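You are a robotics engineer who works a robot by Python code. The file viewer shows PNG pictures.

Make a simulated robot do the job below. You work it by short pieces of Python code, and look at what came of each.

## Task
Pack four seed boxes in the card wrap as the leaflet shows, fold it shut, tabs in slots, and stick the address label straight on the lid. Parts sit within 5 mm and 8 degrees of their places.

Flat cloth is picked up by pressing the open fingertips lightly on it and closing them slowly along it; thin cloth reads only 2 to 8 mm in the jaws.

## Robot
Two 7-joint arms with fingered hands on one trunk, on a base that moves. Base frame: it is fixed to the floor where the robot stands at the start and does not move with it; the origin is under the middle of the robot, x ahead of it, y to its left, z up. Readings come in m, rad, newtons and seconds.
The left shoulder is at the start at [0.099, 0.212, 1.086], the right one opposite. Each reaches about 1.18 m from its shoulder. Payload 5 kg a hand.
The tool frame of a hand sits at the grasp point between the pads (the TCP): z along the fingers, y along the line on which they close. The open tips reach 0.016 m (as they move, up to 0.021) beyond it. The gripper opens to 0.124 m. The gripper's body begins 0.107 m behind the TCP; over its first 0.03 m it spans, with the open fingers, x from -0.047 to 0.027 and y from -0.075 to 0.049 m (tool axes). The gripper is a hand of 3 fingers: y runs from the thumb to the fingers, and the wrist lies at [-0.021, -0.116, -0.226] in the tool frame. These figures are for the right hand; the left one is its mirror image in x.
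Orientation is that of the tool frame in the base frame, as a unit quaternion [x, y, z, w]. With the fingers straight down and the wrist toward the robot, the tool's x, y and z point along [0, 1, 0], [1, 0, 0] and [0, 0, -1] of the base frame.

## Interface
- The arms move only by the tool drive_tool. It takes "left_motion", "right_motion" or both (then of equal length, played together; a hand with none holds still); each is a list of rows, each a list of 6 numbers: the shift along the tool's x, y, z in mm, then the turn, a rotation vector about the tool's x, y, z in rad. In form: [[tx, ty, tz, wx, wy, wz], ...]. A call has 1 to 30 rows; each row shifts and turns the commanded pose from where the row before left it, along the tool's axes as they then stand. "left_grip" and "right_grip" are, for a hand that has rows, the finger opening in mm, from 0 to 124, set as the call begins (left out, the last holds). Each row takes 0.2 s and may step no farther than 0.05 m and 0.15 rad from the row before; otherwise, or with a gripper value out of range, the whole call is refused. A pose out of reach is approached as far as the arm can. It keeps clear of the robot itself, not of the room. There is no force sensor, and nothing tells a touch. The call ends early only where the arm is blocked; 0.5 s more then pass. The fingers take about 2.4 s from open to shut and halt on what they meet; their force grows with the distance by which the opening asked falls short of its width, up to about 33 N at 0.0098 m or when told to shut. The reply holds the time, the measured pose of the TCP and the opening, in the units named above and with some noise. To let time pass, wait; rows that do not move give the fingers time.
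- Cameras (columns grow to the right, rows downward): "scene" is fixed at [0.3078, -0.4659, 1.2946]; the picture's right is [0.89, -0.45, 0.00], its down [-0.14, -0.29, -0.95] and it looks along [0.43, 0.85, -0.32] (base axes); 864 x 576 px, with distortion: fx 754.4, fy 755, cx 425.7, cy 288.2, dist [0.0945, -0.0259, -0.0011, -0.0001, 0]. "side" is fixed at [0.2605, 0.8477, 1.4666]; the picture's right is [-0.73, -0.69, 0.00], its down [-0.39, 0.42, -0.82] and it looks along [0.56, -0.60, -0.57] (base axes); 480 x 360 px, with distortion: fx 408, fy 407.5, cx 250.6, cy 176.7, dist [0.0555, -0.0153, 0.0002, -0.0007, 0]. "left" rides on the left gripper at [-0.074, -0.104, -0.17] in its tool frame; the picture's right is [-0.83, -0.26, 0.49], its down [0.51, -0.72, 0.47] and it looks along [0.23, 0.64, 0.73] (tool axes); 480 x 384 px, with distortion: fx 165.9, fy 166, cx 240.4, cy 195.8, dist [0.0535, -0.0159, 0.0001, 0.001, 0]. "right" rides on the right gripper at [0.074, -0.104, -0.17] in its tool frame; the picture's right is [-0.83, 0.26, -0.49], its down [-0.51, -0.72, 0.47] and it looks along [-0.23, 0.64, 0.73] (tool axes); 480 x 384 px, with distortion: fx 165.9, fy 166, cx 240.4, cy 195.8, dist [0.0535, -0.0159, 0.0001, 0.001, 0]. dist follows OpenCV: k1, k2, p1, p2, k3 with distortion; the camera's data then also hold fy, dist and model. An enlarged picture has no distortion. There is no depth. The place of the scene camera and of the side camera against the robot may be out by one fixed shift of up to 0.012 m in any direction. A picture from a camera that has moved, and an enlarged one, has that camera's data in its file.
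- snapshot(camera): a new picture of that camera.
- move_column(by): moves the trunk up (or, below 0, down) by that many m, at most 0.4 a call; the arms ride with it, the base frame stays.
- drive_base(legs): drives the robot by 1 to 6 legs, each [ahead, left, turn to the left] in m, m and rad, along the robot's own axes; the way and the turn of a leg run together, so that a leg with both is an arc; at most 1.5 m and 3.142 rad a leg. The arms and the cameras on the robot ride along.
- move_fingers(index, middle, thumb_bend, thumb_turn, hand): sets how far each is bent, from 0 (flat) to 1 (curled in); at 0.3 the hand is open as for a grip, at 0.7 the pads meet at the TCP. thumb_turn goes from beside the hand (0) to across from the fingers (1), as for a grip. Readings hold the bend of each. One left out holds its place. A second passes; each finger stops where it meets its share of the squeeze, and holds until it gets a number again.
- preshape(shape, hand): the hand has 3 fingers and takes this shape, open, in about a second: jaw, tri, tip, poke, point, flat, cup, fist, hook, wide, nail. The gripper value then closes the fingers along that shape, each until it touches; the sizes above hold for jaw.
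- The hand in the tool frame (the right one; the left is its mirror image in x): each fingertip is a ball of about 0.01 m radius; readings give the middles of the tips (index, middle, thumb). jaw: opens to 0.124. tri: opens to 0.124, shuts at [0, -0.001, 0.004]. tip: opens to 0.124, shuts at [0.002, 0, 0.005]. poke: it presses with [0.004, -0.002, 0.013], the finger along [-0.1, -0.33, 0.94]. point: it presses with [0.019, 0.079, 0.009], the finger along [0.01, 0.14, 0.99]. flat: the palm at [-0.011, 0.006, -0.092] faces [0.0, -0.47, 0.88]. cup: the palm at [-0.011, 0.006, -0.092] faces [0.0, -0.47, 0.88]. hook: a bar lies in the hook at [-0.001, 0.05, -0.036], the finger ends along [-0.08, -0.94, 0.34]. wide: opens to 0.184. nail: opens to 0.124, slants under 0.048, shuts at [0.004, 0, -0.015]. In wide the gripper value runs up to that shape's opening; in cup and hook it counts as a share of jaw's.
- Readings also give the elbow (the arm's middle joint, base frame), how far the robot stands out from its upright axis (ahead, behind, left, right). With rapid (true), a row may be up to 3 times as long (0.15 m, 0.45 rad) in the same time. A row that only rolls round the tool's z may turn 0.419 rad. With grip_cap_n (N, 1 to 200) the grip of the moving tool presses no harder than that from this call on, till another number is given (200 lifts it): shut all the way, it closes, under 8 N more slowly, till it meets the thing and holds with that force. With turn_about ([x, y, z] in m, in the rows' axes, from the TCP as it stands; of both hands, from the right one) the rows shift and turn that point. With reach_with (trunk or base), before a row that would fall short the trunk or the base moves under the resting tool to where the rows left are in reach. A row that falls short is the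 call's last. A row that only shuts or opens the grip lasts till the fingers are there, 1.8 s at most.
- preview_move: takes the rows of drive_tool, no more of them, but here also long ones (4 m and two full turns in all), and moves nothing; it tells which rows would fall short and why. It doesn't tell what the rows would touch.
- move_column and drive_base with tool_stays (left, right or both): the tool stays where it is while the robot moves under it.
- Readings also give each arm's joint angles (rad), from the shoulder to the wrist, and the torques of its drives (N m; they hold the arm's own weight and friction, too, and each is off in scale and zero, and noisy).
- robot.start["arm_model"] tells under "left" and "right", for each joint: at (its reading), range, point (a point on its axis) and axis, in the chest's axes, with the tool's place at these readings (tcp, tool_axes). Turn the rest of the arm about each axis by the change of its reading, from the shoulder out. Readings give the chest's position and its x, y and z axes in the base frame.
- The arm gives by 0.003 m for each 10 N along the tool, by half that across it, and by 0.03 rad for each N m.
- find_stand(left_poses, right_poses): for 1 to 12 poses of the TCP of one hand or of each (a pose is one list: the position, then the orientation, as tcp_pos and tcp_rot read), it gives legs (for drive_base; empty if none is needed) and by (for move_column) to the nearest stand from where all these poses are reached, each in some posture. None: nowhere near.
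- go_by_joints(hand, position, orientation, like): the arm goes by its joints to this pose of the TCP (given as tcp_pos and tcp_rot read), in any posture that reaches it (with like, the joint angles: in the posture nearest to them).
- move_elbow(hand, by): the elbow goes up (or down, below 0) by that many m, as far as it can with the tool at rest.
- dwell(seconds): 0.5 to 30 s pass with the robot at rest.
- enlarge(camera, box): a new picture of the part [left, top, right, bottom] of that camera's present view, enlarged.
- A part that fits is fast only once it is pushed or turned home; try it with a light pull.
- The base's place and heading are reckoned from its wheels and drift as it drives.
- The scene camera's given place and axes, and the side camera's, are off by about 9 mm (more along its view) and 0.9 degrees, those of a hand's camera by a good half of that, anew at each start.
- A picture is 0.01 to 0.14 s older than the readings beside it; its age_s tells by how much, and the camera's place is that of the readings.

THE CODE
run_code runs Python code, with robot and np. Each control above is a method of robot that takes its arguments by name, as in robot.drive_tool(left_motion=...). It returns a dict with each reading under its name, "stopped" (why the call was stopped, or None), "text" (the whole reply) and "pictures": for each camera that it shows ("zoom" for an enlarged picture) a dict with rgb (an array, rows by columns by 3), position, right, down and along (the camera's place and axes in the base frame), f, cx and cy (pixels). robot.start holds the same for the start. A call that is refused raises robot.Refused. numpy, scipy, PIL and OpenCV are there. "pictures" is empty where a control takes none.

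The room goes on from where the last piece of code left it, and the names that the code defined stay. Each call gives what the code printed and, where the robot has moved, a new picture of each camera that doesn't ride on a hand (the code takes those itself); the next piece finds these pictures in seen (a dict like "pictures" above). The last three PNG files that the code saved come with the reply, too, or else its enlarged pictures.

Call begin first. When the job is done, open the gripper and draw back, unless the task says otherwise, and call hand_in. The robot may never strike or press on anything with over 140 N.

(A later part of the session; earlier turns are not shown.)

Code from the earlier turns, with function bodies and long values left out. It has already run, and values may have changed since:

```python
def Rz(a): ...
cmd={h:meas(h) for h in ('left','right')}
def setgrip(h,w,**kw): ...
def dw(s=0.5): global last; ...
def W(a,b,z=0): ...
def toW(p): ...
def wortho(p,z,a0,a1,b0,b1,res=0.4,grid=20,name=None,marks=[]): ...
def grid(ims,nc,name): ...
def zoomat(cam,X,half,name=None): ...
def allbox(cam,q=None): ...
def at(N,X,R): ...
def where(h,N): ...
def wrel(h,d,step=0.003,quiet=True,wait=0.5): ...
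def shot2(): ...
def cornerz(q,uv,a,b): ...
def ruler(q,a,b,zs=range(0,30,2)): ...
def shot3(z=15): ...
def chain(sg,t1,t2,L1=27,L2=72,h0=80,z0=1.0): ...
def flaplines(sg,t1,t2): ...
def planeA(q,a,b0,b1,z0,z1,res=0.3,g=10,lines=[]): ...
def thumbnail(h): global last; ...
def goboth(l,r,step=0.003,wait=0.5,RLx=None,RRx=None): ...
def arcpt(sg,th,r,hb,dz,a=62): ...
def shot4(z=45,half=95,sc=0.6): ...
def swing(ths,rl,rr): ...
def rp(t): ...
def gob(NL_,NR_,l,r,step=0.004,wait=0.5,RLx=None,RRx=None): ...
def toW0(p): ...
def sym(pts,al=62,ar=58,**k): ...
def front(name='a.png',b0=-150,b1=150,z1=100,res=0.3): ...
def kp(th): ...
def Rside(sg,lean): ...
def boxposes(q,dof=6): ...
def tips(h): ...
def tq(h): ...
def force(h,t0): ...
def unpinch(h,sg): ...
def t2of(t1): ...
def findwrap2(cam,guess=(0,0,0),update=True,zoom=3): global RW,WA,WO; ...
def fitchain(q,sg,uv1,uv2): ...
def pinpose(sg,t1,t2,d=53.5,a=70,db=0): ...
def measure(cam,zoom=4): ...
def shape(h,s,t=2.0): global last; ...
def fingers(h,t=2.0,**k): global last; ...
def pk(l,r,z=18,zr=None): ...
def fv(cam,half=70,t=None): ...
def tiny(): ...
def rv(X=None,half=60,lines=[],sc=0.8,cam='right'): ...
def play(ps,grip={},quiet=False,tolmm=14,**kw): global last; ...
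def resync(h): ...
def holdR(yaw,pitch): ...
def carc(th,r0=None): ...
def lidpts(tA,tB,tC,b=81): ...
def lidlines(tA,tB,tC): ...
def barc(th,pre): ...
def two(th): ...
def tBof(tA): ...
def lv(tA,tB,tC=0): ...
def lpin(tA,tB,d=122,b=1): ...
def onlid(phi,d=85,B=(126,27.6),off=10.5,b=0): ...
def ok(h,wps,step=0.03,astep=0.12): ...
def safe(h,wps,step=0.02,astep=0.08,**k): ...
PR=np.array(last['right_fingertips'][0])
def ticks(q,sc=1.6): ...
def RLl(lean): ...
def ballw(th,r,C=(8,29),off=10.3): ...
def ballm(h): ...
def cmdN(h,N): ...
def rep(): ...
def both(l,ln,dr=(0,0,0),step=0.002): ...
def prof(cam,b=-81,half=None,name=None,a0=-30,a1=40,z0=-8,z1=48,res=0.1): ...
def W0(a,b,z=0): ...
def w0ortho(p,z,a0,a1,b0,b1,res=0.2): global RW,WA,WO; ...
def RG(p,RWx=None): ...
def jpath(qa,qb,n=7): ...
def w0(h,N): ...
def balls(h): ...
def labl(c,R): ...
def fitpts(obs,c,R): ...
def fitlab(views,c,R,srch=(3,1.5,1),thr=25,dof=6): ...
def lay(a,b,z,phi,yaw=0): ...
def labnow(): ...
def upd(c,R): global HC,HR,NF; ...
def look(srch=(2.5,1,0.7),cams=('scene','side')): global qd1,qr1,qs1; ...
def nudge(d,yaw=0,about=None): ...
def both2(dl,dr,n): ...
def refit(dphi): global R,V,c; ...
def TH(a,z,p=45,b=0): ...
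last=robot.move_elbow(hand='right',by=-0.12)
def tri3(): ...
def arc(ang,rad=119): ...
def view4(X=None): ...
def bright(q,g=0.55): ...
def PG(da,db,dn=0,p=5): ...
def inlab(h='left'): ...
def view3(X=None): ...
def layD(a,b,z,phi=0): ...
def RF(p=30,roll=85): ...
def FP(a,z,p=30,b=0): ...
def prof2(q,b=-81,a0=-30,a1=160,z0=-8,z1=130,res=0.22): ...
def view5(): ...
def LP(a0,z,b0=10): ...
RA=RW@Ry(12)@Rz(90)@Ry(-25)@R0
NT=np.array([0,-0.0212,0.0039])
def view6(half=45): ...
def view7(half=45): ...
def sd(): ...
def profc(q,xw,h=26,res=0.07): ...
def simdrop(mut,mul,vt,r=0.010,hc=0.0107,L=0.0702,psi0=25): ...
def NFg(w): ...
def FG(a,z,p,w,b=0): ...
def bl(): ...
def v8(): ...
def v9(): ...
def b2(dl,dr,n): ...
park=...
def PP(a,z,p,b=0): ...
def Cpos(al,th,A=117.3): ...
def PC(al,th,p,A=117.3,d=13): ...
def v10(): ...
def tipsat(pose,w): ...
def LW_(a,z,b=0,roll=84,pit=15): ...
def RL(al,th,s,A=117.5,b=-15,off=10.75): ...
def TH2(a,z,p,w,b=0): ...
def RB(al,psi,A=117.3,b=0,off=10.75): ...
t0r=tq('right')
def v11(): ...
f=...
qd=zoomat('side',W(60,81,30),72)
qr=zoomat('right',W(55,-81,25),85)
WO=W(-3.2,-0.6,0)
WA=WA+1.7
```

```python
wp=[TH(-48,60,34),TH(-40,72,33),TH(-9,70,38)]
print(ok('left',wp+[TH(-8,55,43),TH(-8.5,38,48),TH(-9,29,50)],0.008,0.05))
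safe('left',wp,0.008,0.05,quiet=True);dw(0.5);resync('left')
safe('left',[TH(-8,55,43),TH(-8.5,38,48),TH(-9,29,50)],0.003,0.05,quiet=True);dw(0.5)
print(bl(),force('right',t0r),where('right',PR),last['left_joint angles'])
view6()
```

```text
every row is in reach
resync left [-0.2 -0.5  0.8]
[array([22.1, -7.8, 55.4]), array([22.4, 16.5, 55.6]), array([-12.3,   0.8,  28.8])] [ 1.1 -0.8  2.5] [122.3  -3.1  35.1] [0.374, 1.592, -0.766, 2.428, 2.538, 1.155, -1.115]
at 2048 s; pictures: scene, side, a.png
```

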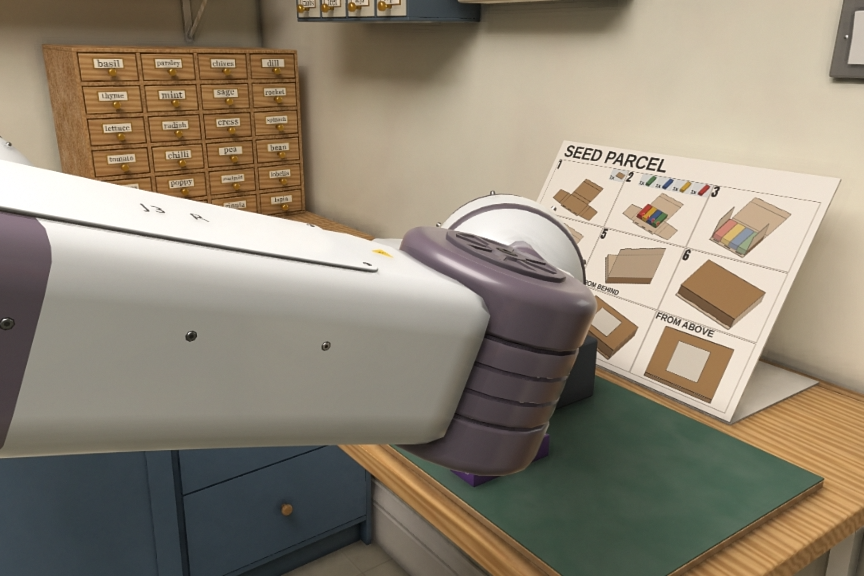

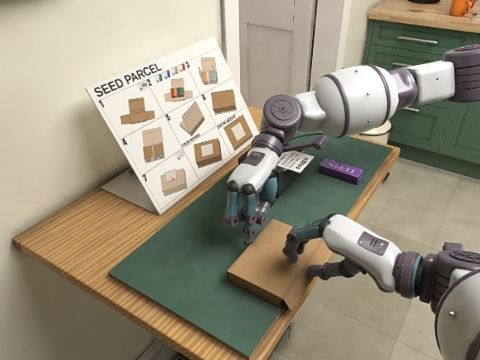

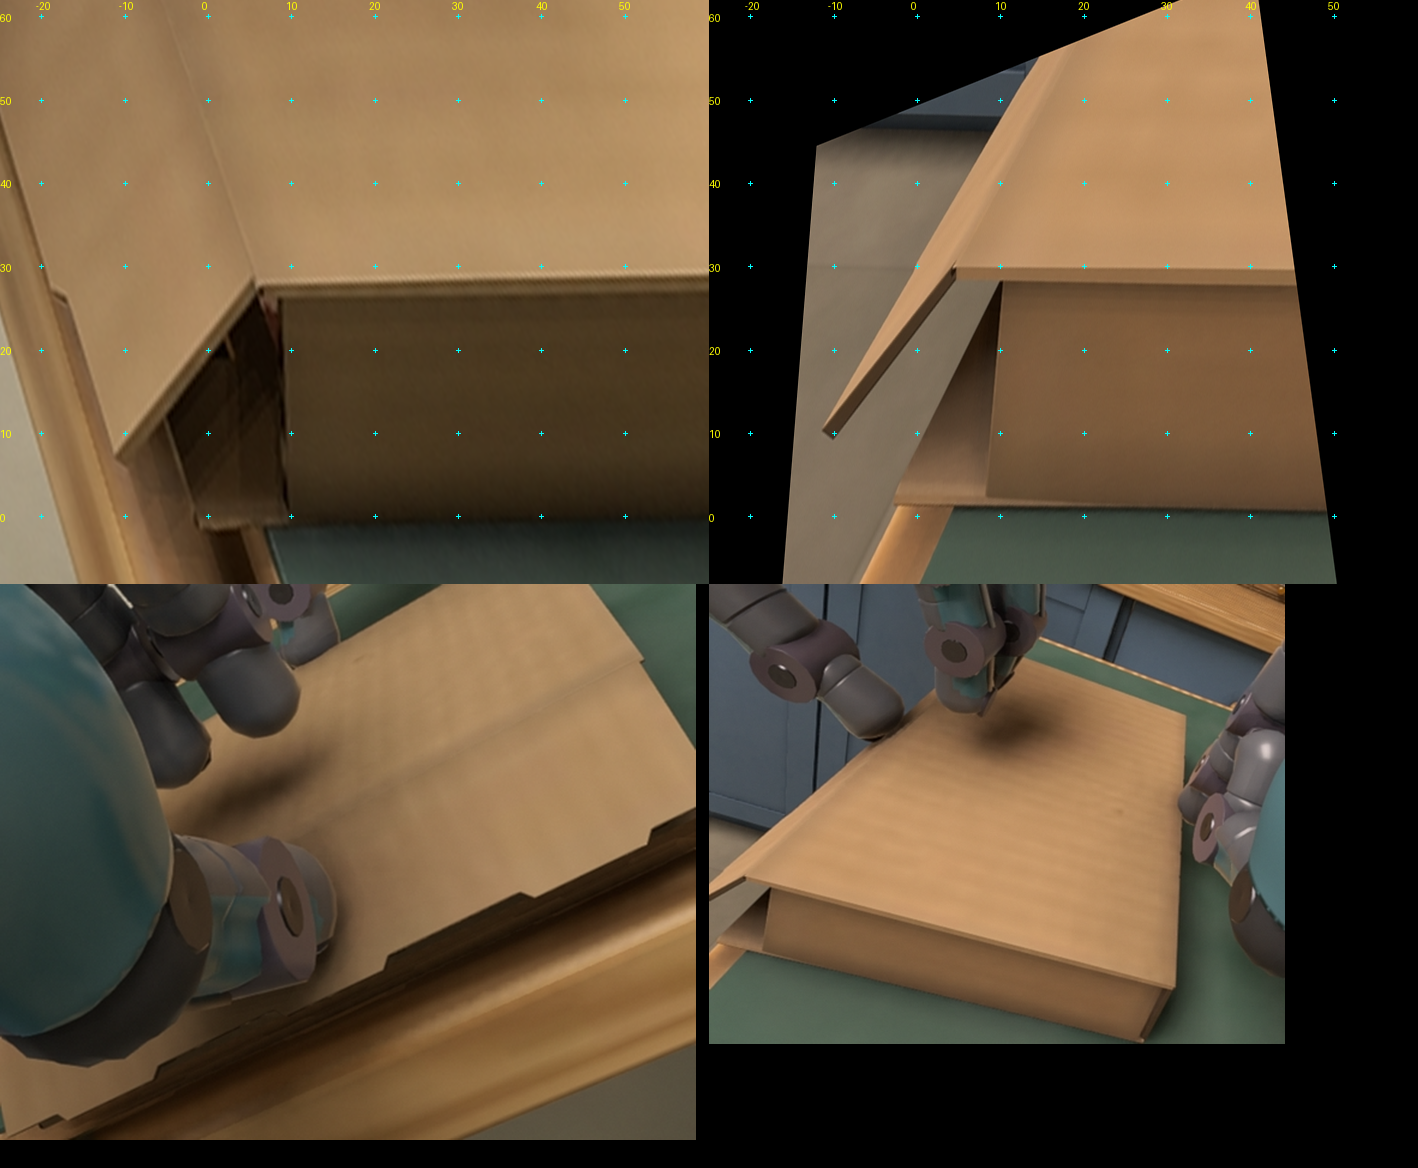

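```python
WO=W(-1.7,1.0,0);dw(0.5);resync('left');print(where('left',NT),toW(cmd['left'][0]+cmd['left'][1]@NT))
safe('left',[TH(-11,24,50),TH(-11,20,50),TH(-8,20.5,50),TH(-6,21,50)],0.0015,0.05,quiet=True);dw(0.5)
print(where('left',NT),bl(),force('right',t0r),where('right',PR))
view6()
```

```text
resync left [ 1.8 -0.6  1.4]
[-9.  -0.5 28. ] [-7.4119 -1.4163 29.367 ]
[-6.6  0.5 20.4] [array([25.5, -7.8, 45.7]), array([25.8, 16.5, 45.9]), array([-7.2,  0. , 20. ])] [2.9 0.2 2.2] [124.7  -5.2  33.9]
at 2053 s; pictures: scene, side, a.png
```

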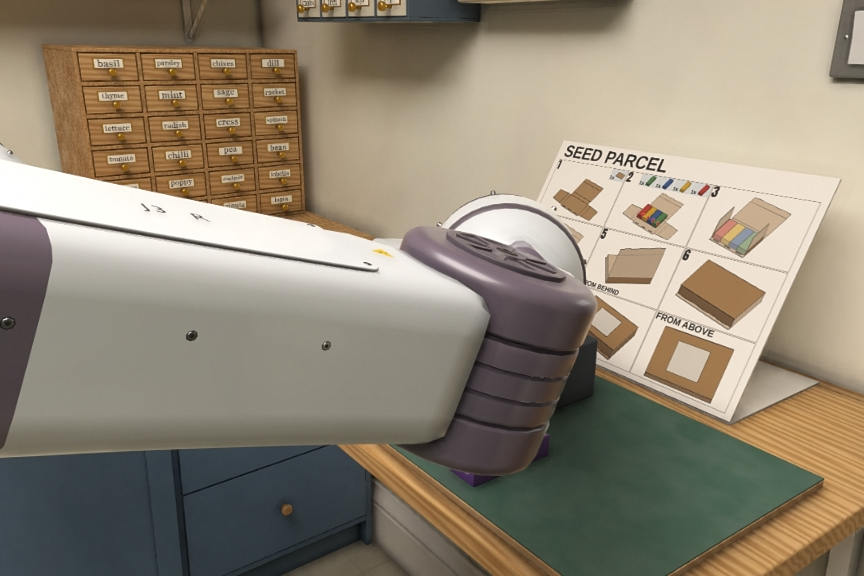

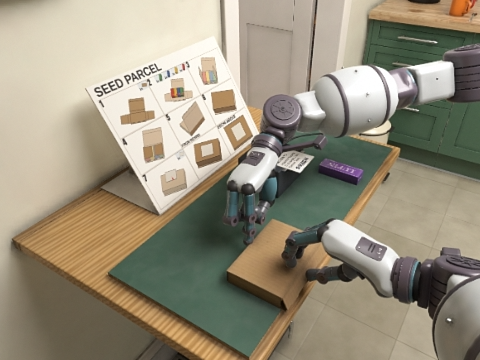

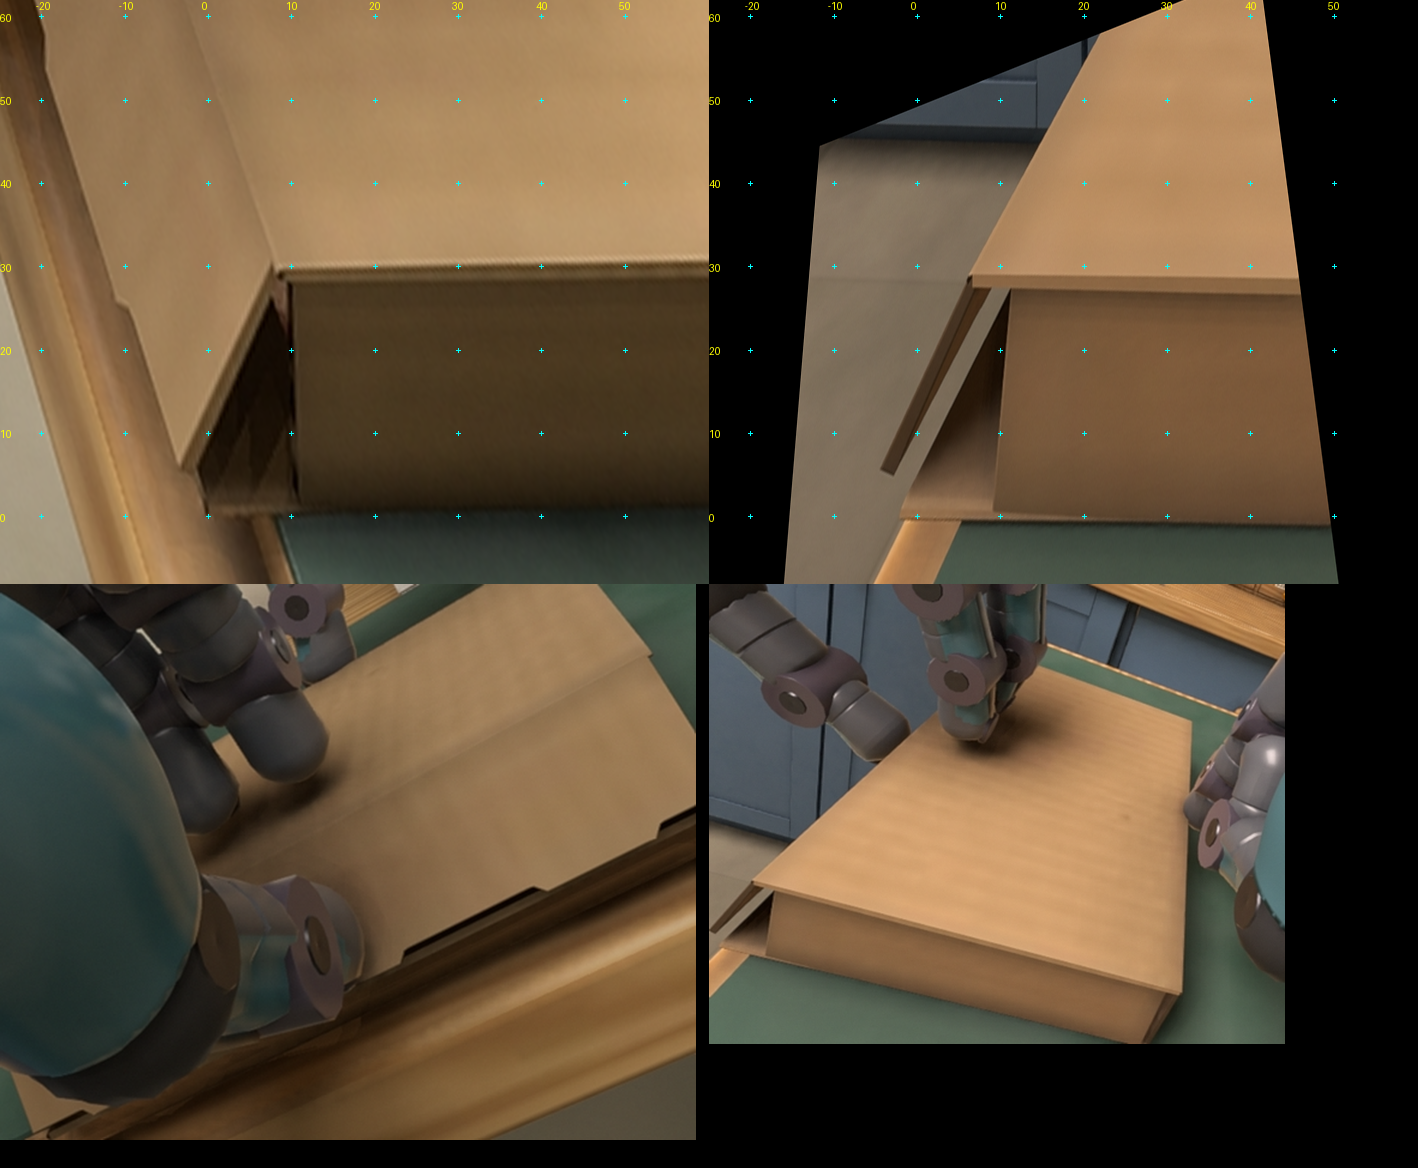

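```python
safe('left',[TH(-5.7,24,50),TH(-3,23,50)],0.001,0.05,quiet=True);dw(0.5)
print(where('left',NT),force('right',t0r),where('right',PR))
view7()
```

```text
[-6.   0.2 23.8] [ 2.5 -1.8  3.1] [124.8  -5.2  33.9]
at 2055 s; pictures: scene, side, a.png
```

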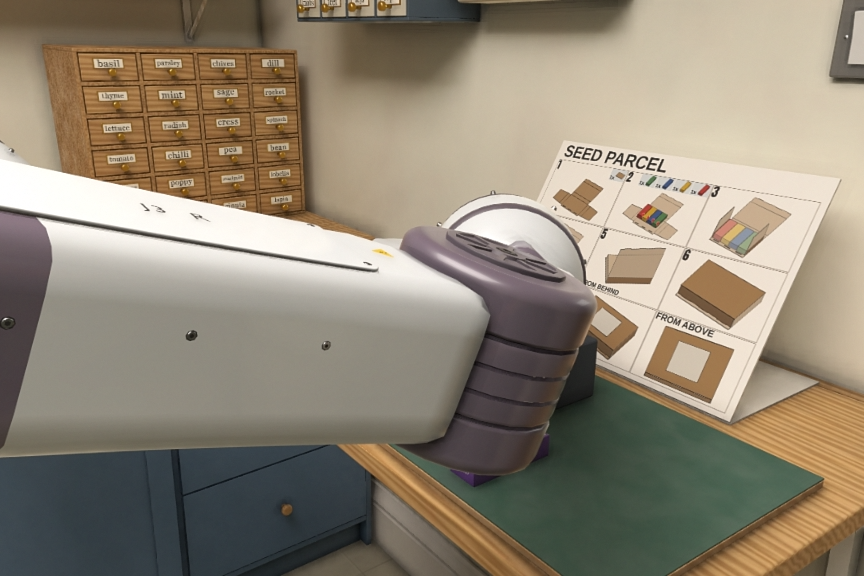

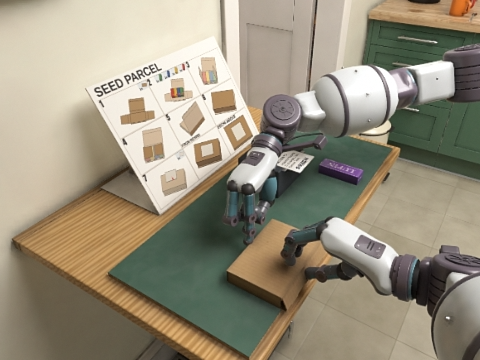

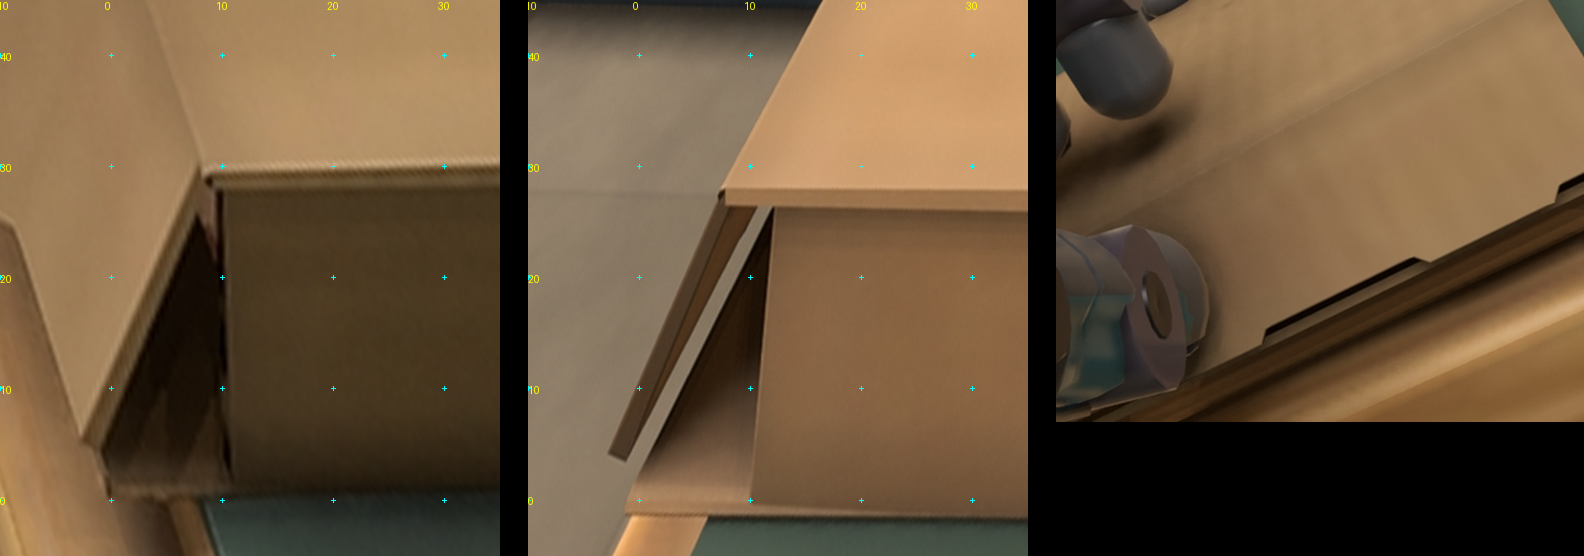

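```python
safe('left',[TH(-8,24,50),TH(-10,24,50)],0.001,0.05,quiet=True);dw(0.6);A1=sd();print(where('left',NT))
safe('left',[TH(-7,26,50),TH(-3,28.5,50)],0.001,0.05,quiet=True);dw(0.6);print(where('left',NT),force('right',t0r))
def sd2(): return prof2(zoomat('side',W(15,81,25),45),b=81,a0=-20,a1=25,z0=-3,z1=52,res=0.1)
qr=zoomat('right',W(15,-81,20),45)
grid([A1,sd2(),prof2(qr,b=-81,a0=-15,a1=30,z0=-3,z1=52,res=0.1)],3,'a.png')
```

```text
[-8.6  0.5 24.1]
[-3.5  0.5 27.3] [ 3.  -0.7  2.6]
at 2061 s; pictures: scene, side, a.png
```

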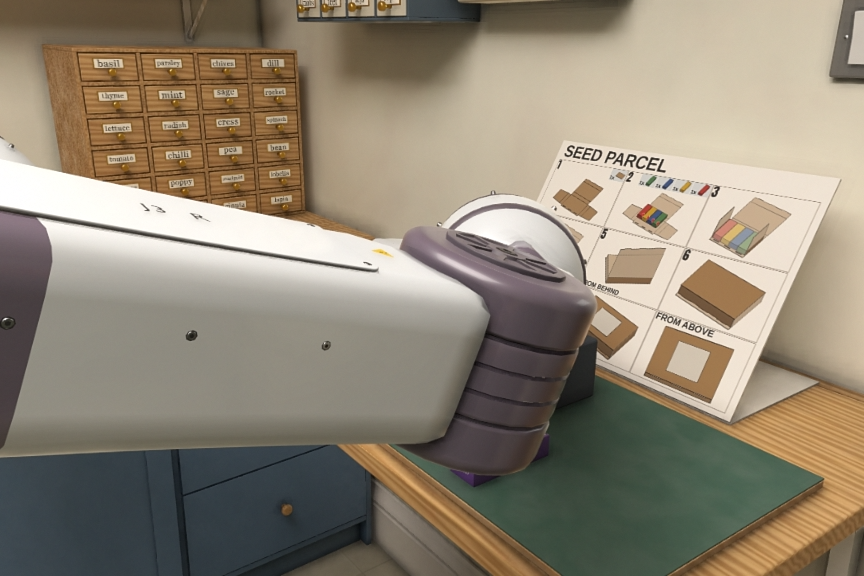

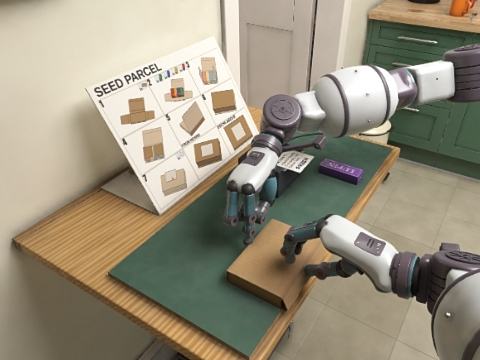

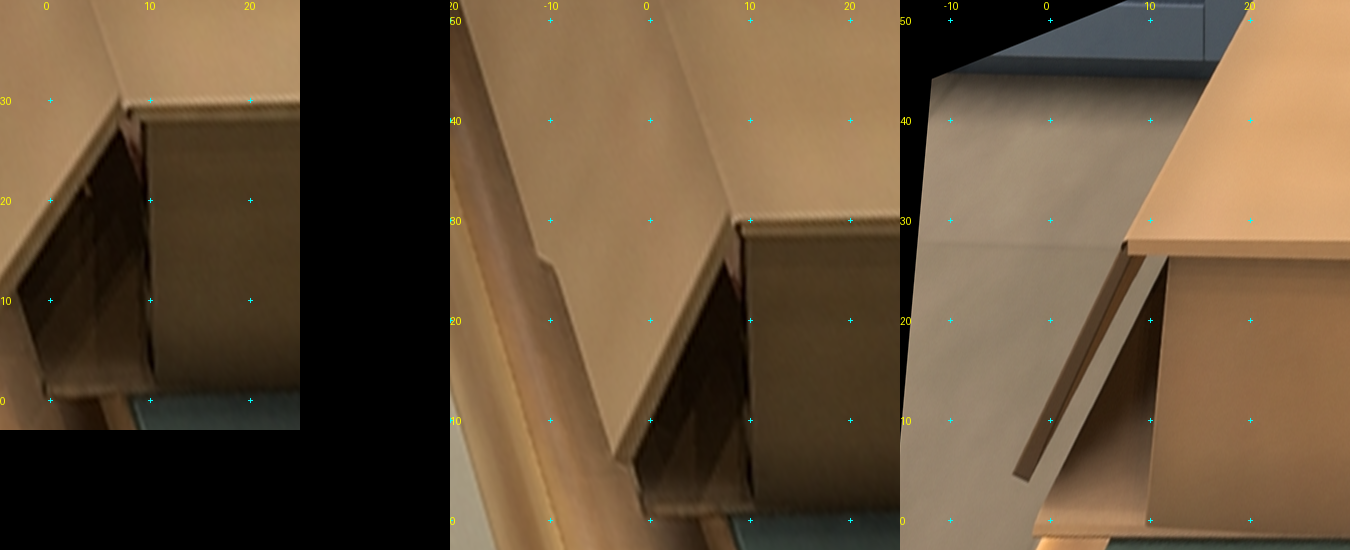

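```python
safe('left',[TH(-9,23,50),TH(-9,18,50),TH(-6,17,50)],0.0015,0.05,quiet=True);dw(0.5);t0l=tq('left');A1=sd2();print(where('left',NT))
safe('left',[TH(-3.5,18,50),TH(-2,21,50),TH(-1,23,50)],0.0008,0.05,quiet=True);dw(0.6);print(where('left',NT),force('left',t0l),force('right',t0r))
qr=zoomat('right',W(15,-81,20),45)
grid([A1,sd2(),prof2(qr,b=-81,a0=-15,a1=30,z0=-3,z1=52,res=0.1)],3,'a.png')
```

```text
[-7.6  1.  16.6]
[-2.7  0.6 20.8] [-2.9  2.3  0.5] [ 3.6 -1.   3.2]
at 2068 s; pictures: scene, side, a.png
```

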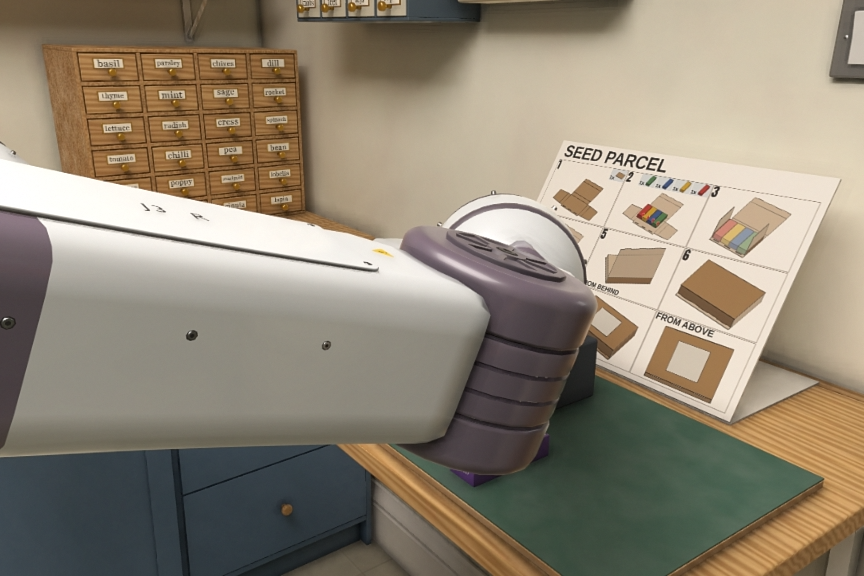

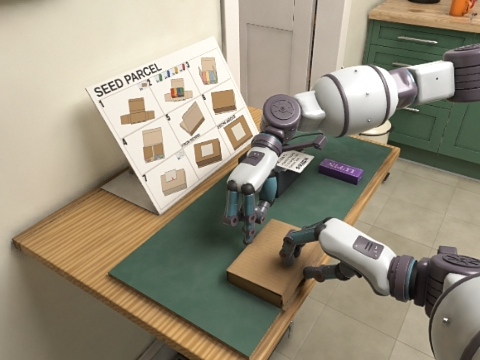

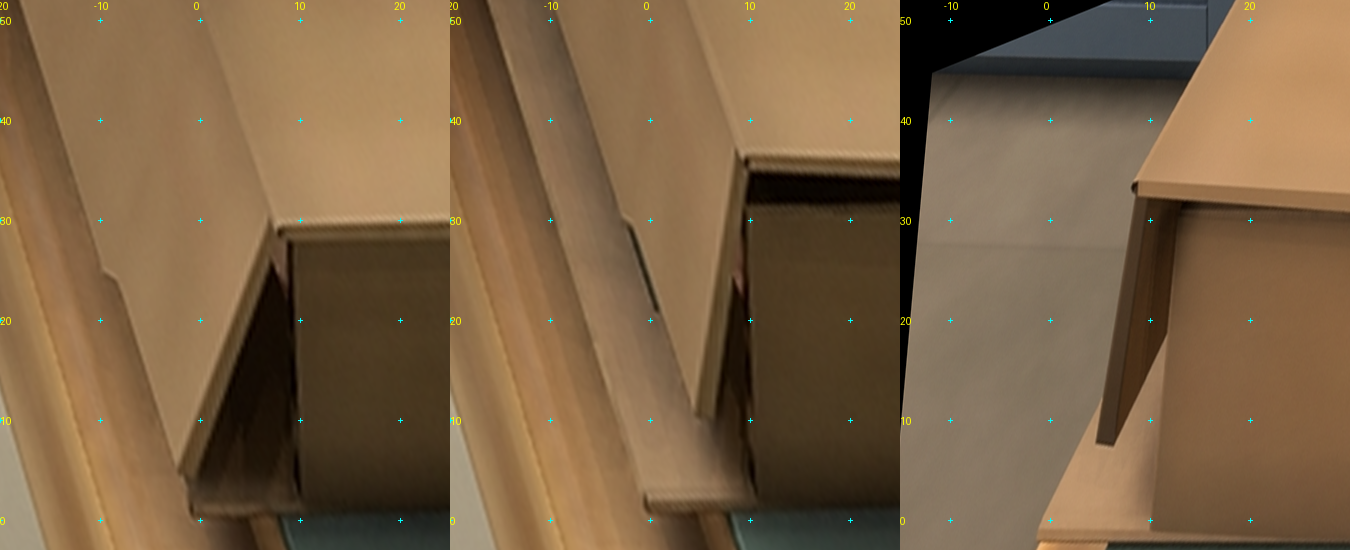

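```python
safe('left',[TH(-0.1,18.6,50)],0.0008,0.05,quiet=True);dw(0.6);print(where('left',NT),force('left',t0l),force('right',t0r),where('right',PR))
view7()
```

```text
[-1.1 -0.9 18.2] [-2.2  2.3 -0.4] [ 2.8 -1.6  2.9] [125.5  -5.   34.1]
at 2070 s; pictures: scene, side, a.png
```

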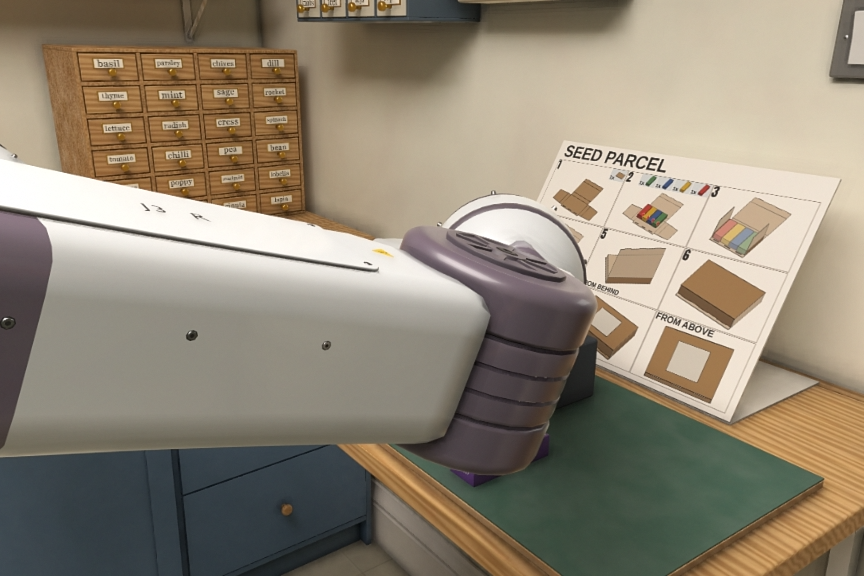

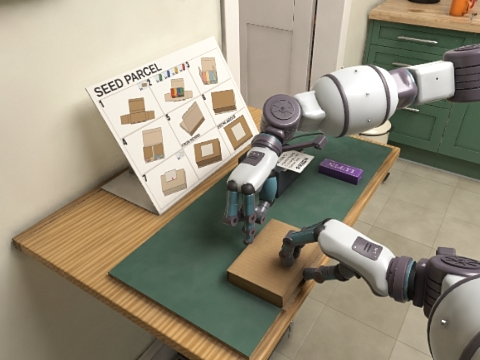

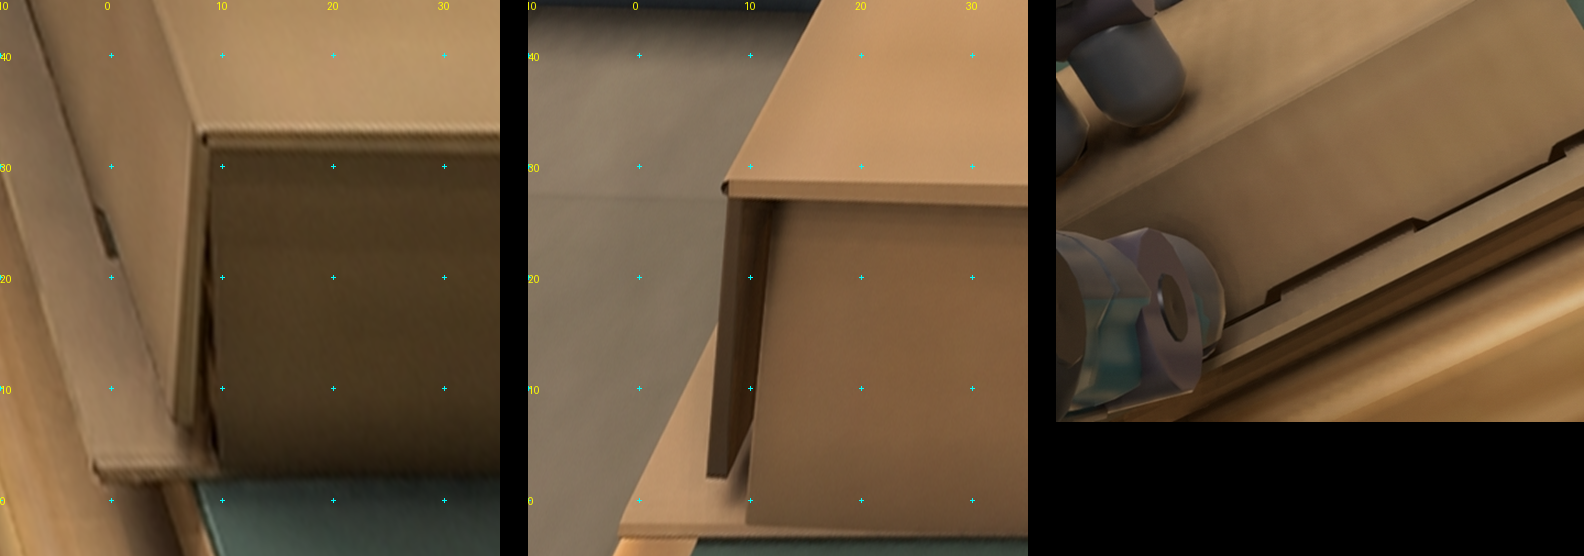

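```python
safe('left',[TH(0.4,17.6,50),TH(0.4,15.3,50),TH(0,14,50)],0.0008,0.05,quiet=True);dw(0.6);print(where('left',NT),force('left',t0l),force('right',t0r),where('right',PR))
view7()
```

```text
[-1.5  0.6 15. ] [0.2 1.2 3.7] [4.1 0.  2.8] [125.4  -5.9  36.7]
at 2073 s; pictures: scene, side, a.png
```

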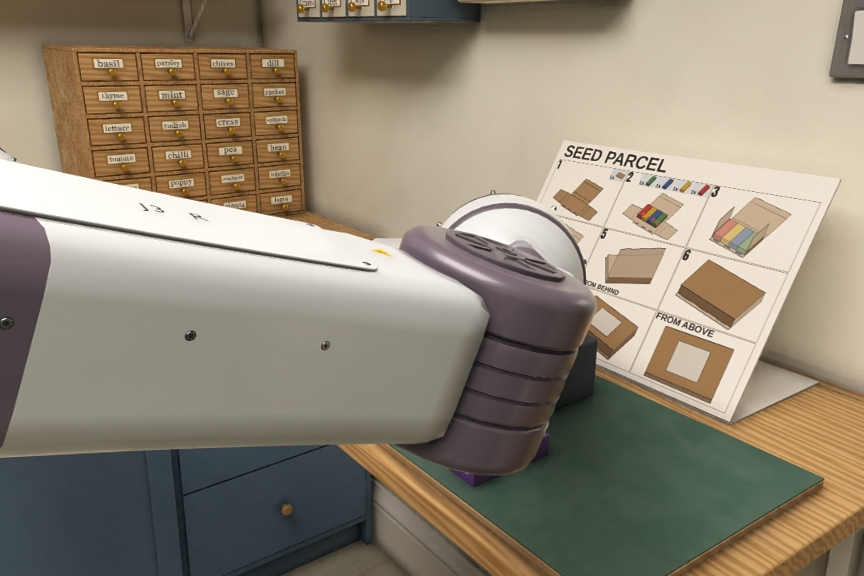

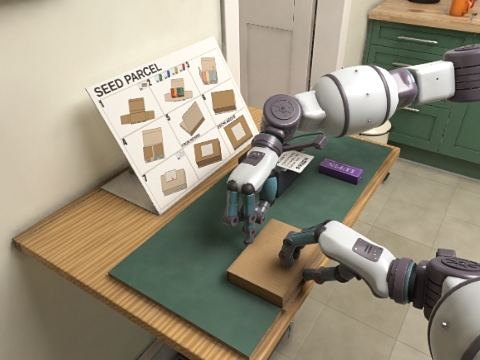

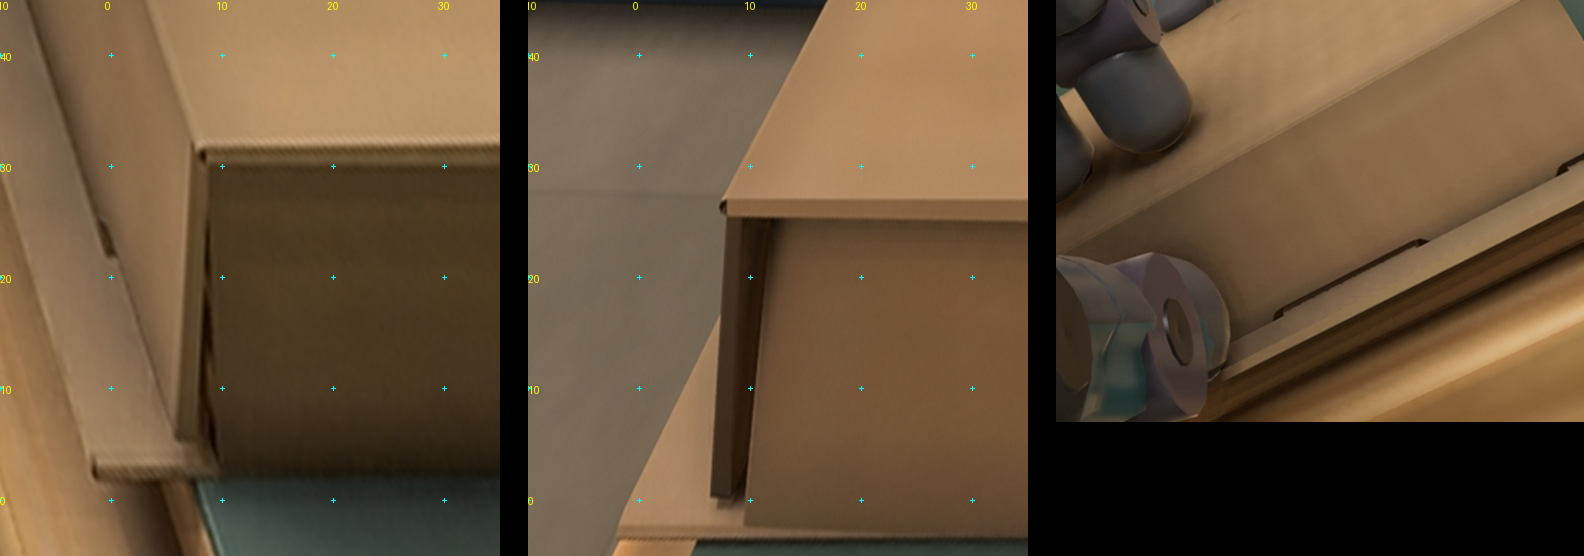

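```python
safe('left',[TH(-6,14.2,50),TH(-13,14.2,50)],0.001,0.03,quiet=True);dw(0.5);print(bl(),force('left',t0l))
for i in range(5):
    wrel('left',[0.3,0,-1.2],wait=0.5);f=force('left',t0l);print(where('left',NT),f)
    if f[2]>10: break
dw(3);ims=[sd()]
wrel('right',[6,0,10],step=0.002);print(where('right',PR),force('right',t0r))
ims.append(sd())
for d in (4,2,2,6):
    wrel('left',[0,0,d],step=0.001,wait=1)
print(where('left',NT),force('left',t0l));ims.append(sd())
dw(20);ims.append(sd())
grid(ims,4,'a.png')
```

```text
[array([21.2, -8.6, 41.4]), array([22.9, 14.7, 42.6]), array([-10.8,   0.1,  16.4])] [8.2 0.2 6.2]
[-11.4   0.6  17. ] [ 5.2  0.9 10.1]
[131.3  -5.7  43.2] [-0.5 -1.  -0.3]
[-13.3  -0.1  26. ] [3.7 0.1 0.2]
at 2112 s; pictures: scene, side, a.png
```

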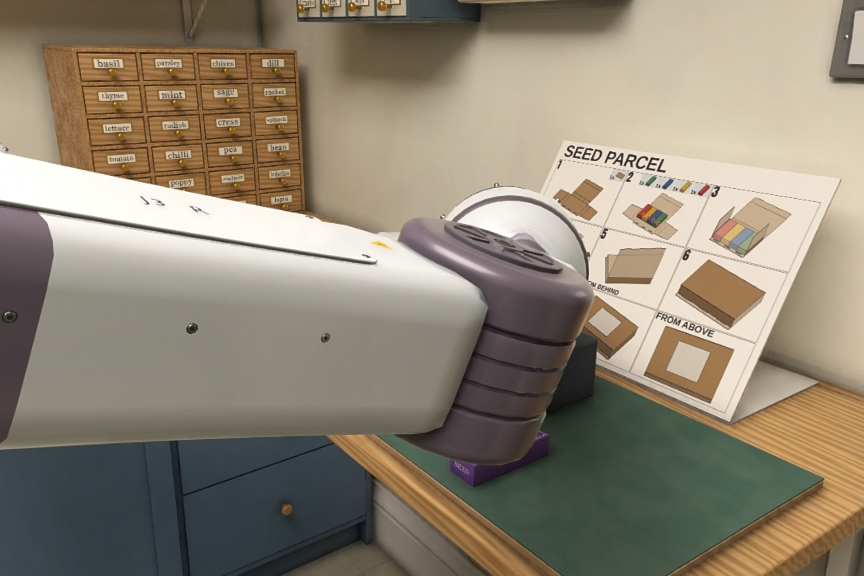

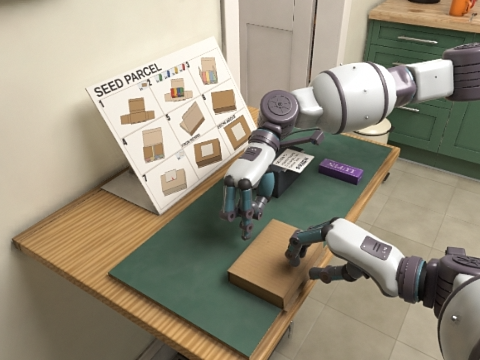

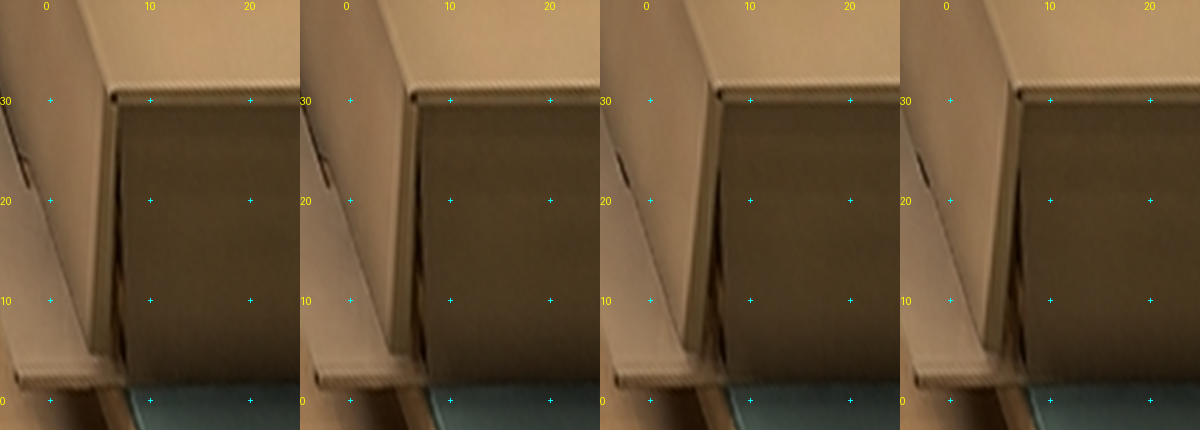

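```python
safe('right',park,0.025,0.1,quiet=True);resync('right')
safe('left',[TH(-20,45,45),TH(-40,62,33)],0.008,0.05,quiet=True);dw(0.6)
qs=zoomat('scene',W(55,-81,20),85)
grid([prof('scene'),prof2(qs,-81,a0=-15,a1=130,z0=-10,z1=50,res=0.16)],2,'a.png')
qs=zoomat('scene',W(62,0,30),120);qd=zoomat('side',W(62,0,30),75)
grid([wortho(qs,30.2,-15,130,-95,95,0.25,20),wortho(qd,30.2,-15,130,-95,95,0.25,20)],2,'b.png')
```

```text
resync right [ 1.6 -0.9 -2.4]
at 2125 s; pictures: scene, side, a.png, b.png
```

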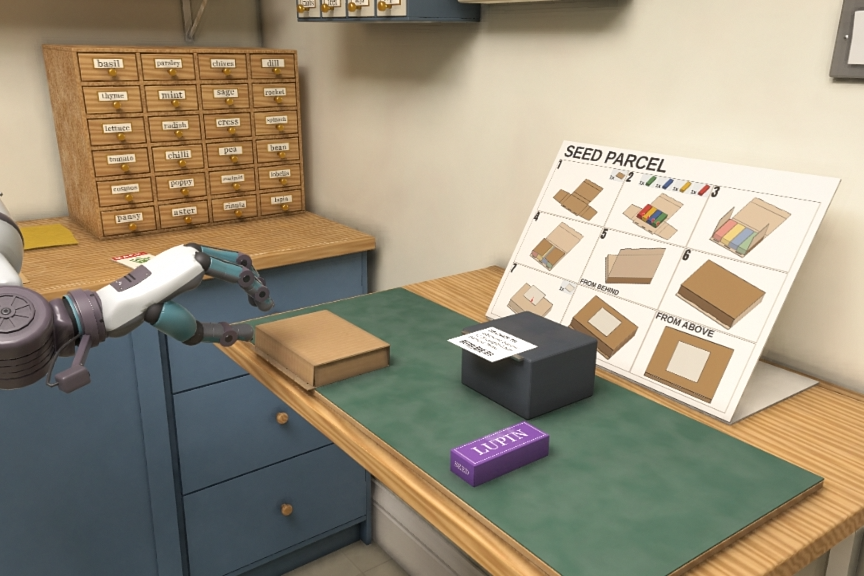

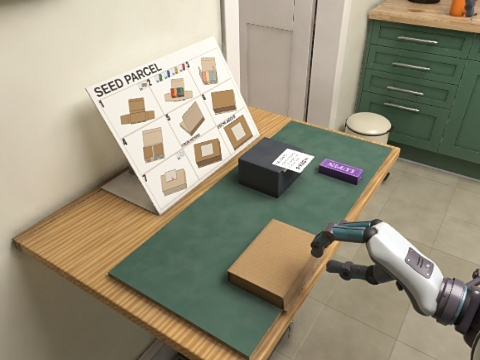

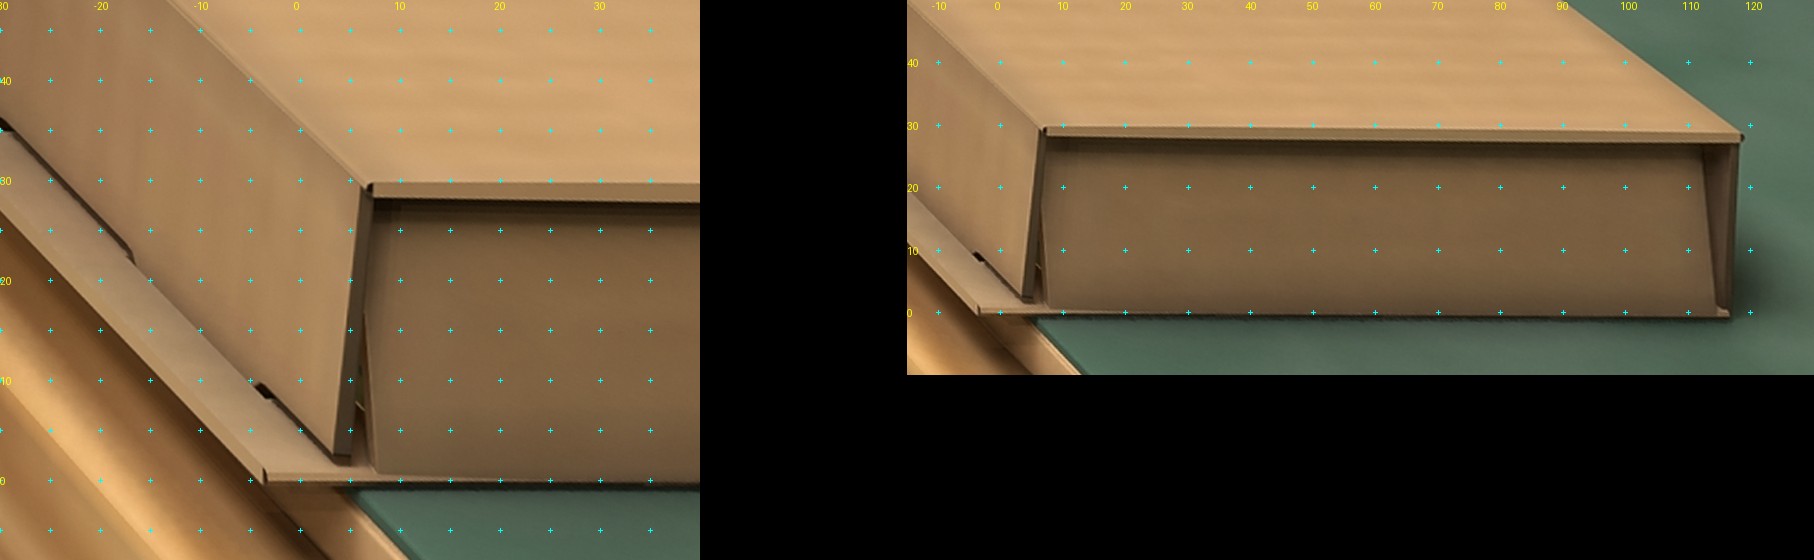

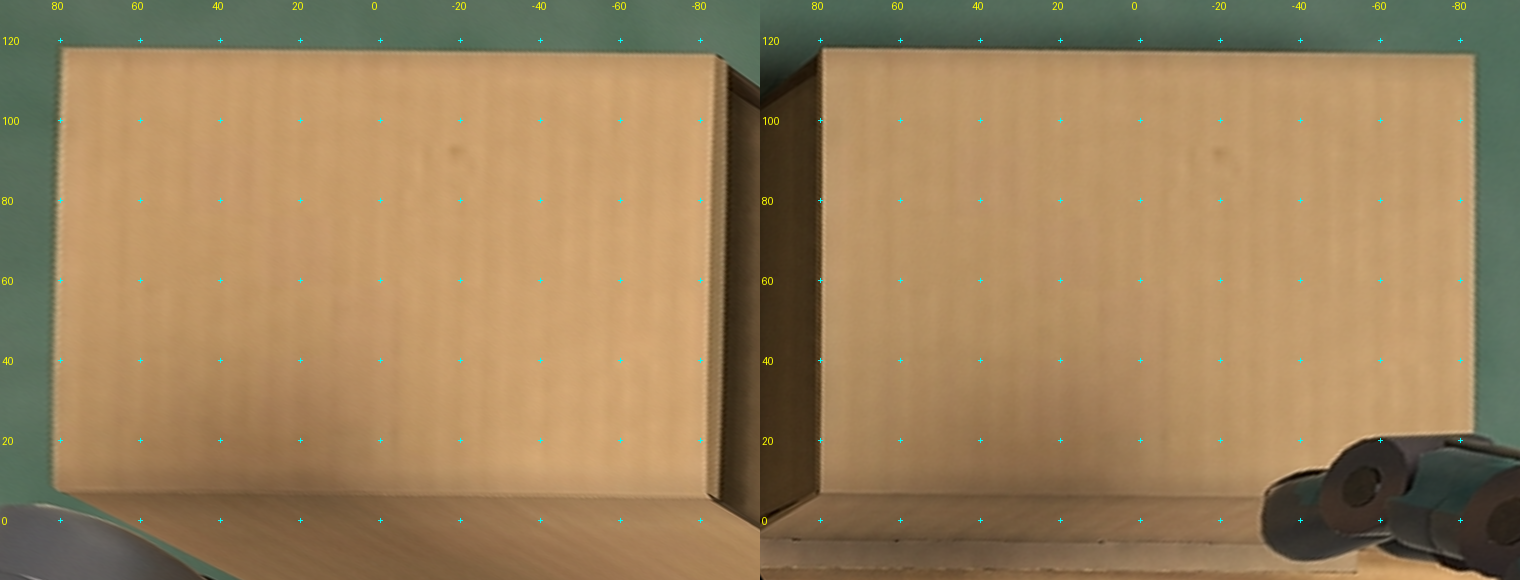

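```python
setgrip('left',50,quiet=True)
safe('left',[TH2(-50,25,34,50),TH2(-25,5,36,50)],0.006,0.05,quiet=True);dw(0.5);resync('left');print(bl())
t0l=tq('left')
safe('left',[TH2(-13,4.5,36,50),TH2(-3,4.5,36,50)],0.0015,0.05,quiet=True);dw(0.5);print(bl(),force('left',t0l))
safe('left',[TH2(-20,7,36,50),TH2(-45,50,30,50)],0.005,0.05,quiet=True);dw(0.5)
qs=zoomat('scene',W(68,0,30),120);qd=zoomat('side',W(68,0,30),75)
grid([wortho(qs,30.2,-5,140,-95,95,0.25,20),wortho(qd,30.2,-5,140,-95,95,0.25,20)],2,'b.png')
prof('scene').save('a.png')
```

```text
resync left [-0.7 -0.3  0.7]
[array([17.4, -7.7, 59.5]), array([18.2, 15.1, 58.7]), array([-25.4,   0.7,   2. ])]
[array([40.1, -8.6, 61.4]), array([41. , 14.2, 60.4]), array([-2.9, -0.5,  4. ])] [-3.3  0.1  0.4]
at 2138 s; pictures: scene, side, b.png, a.png
```

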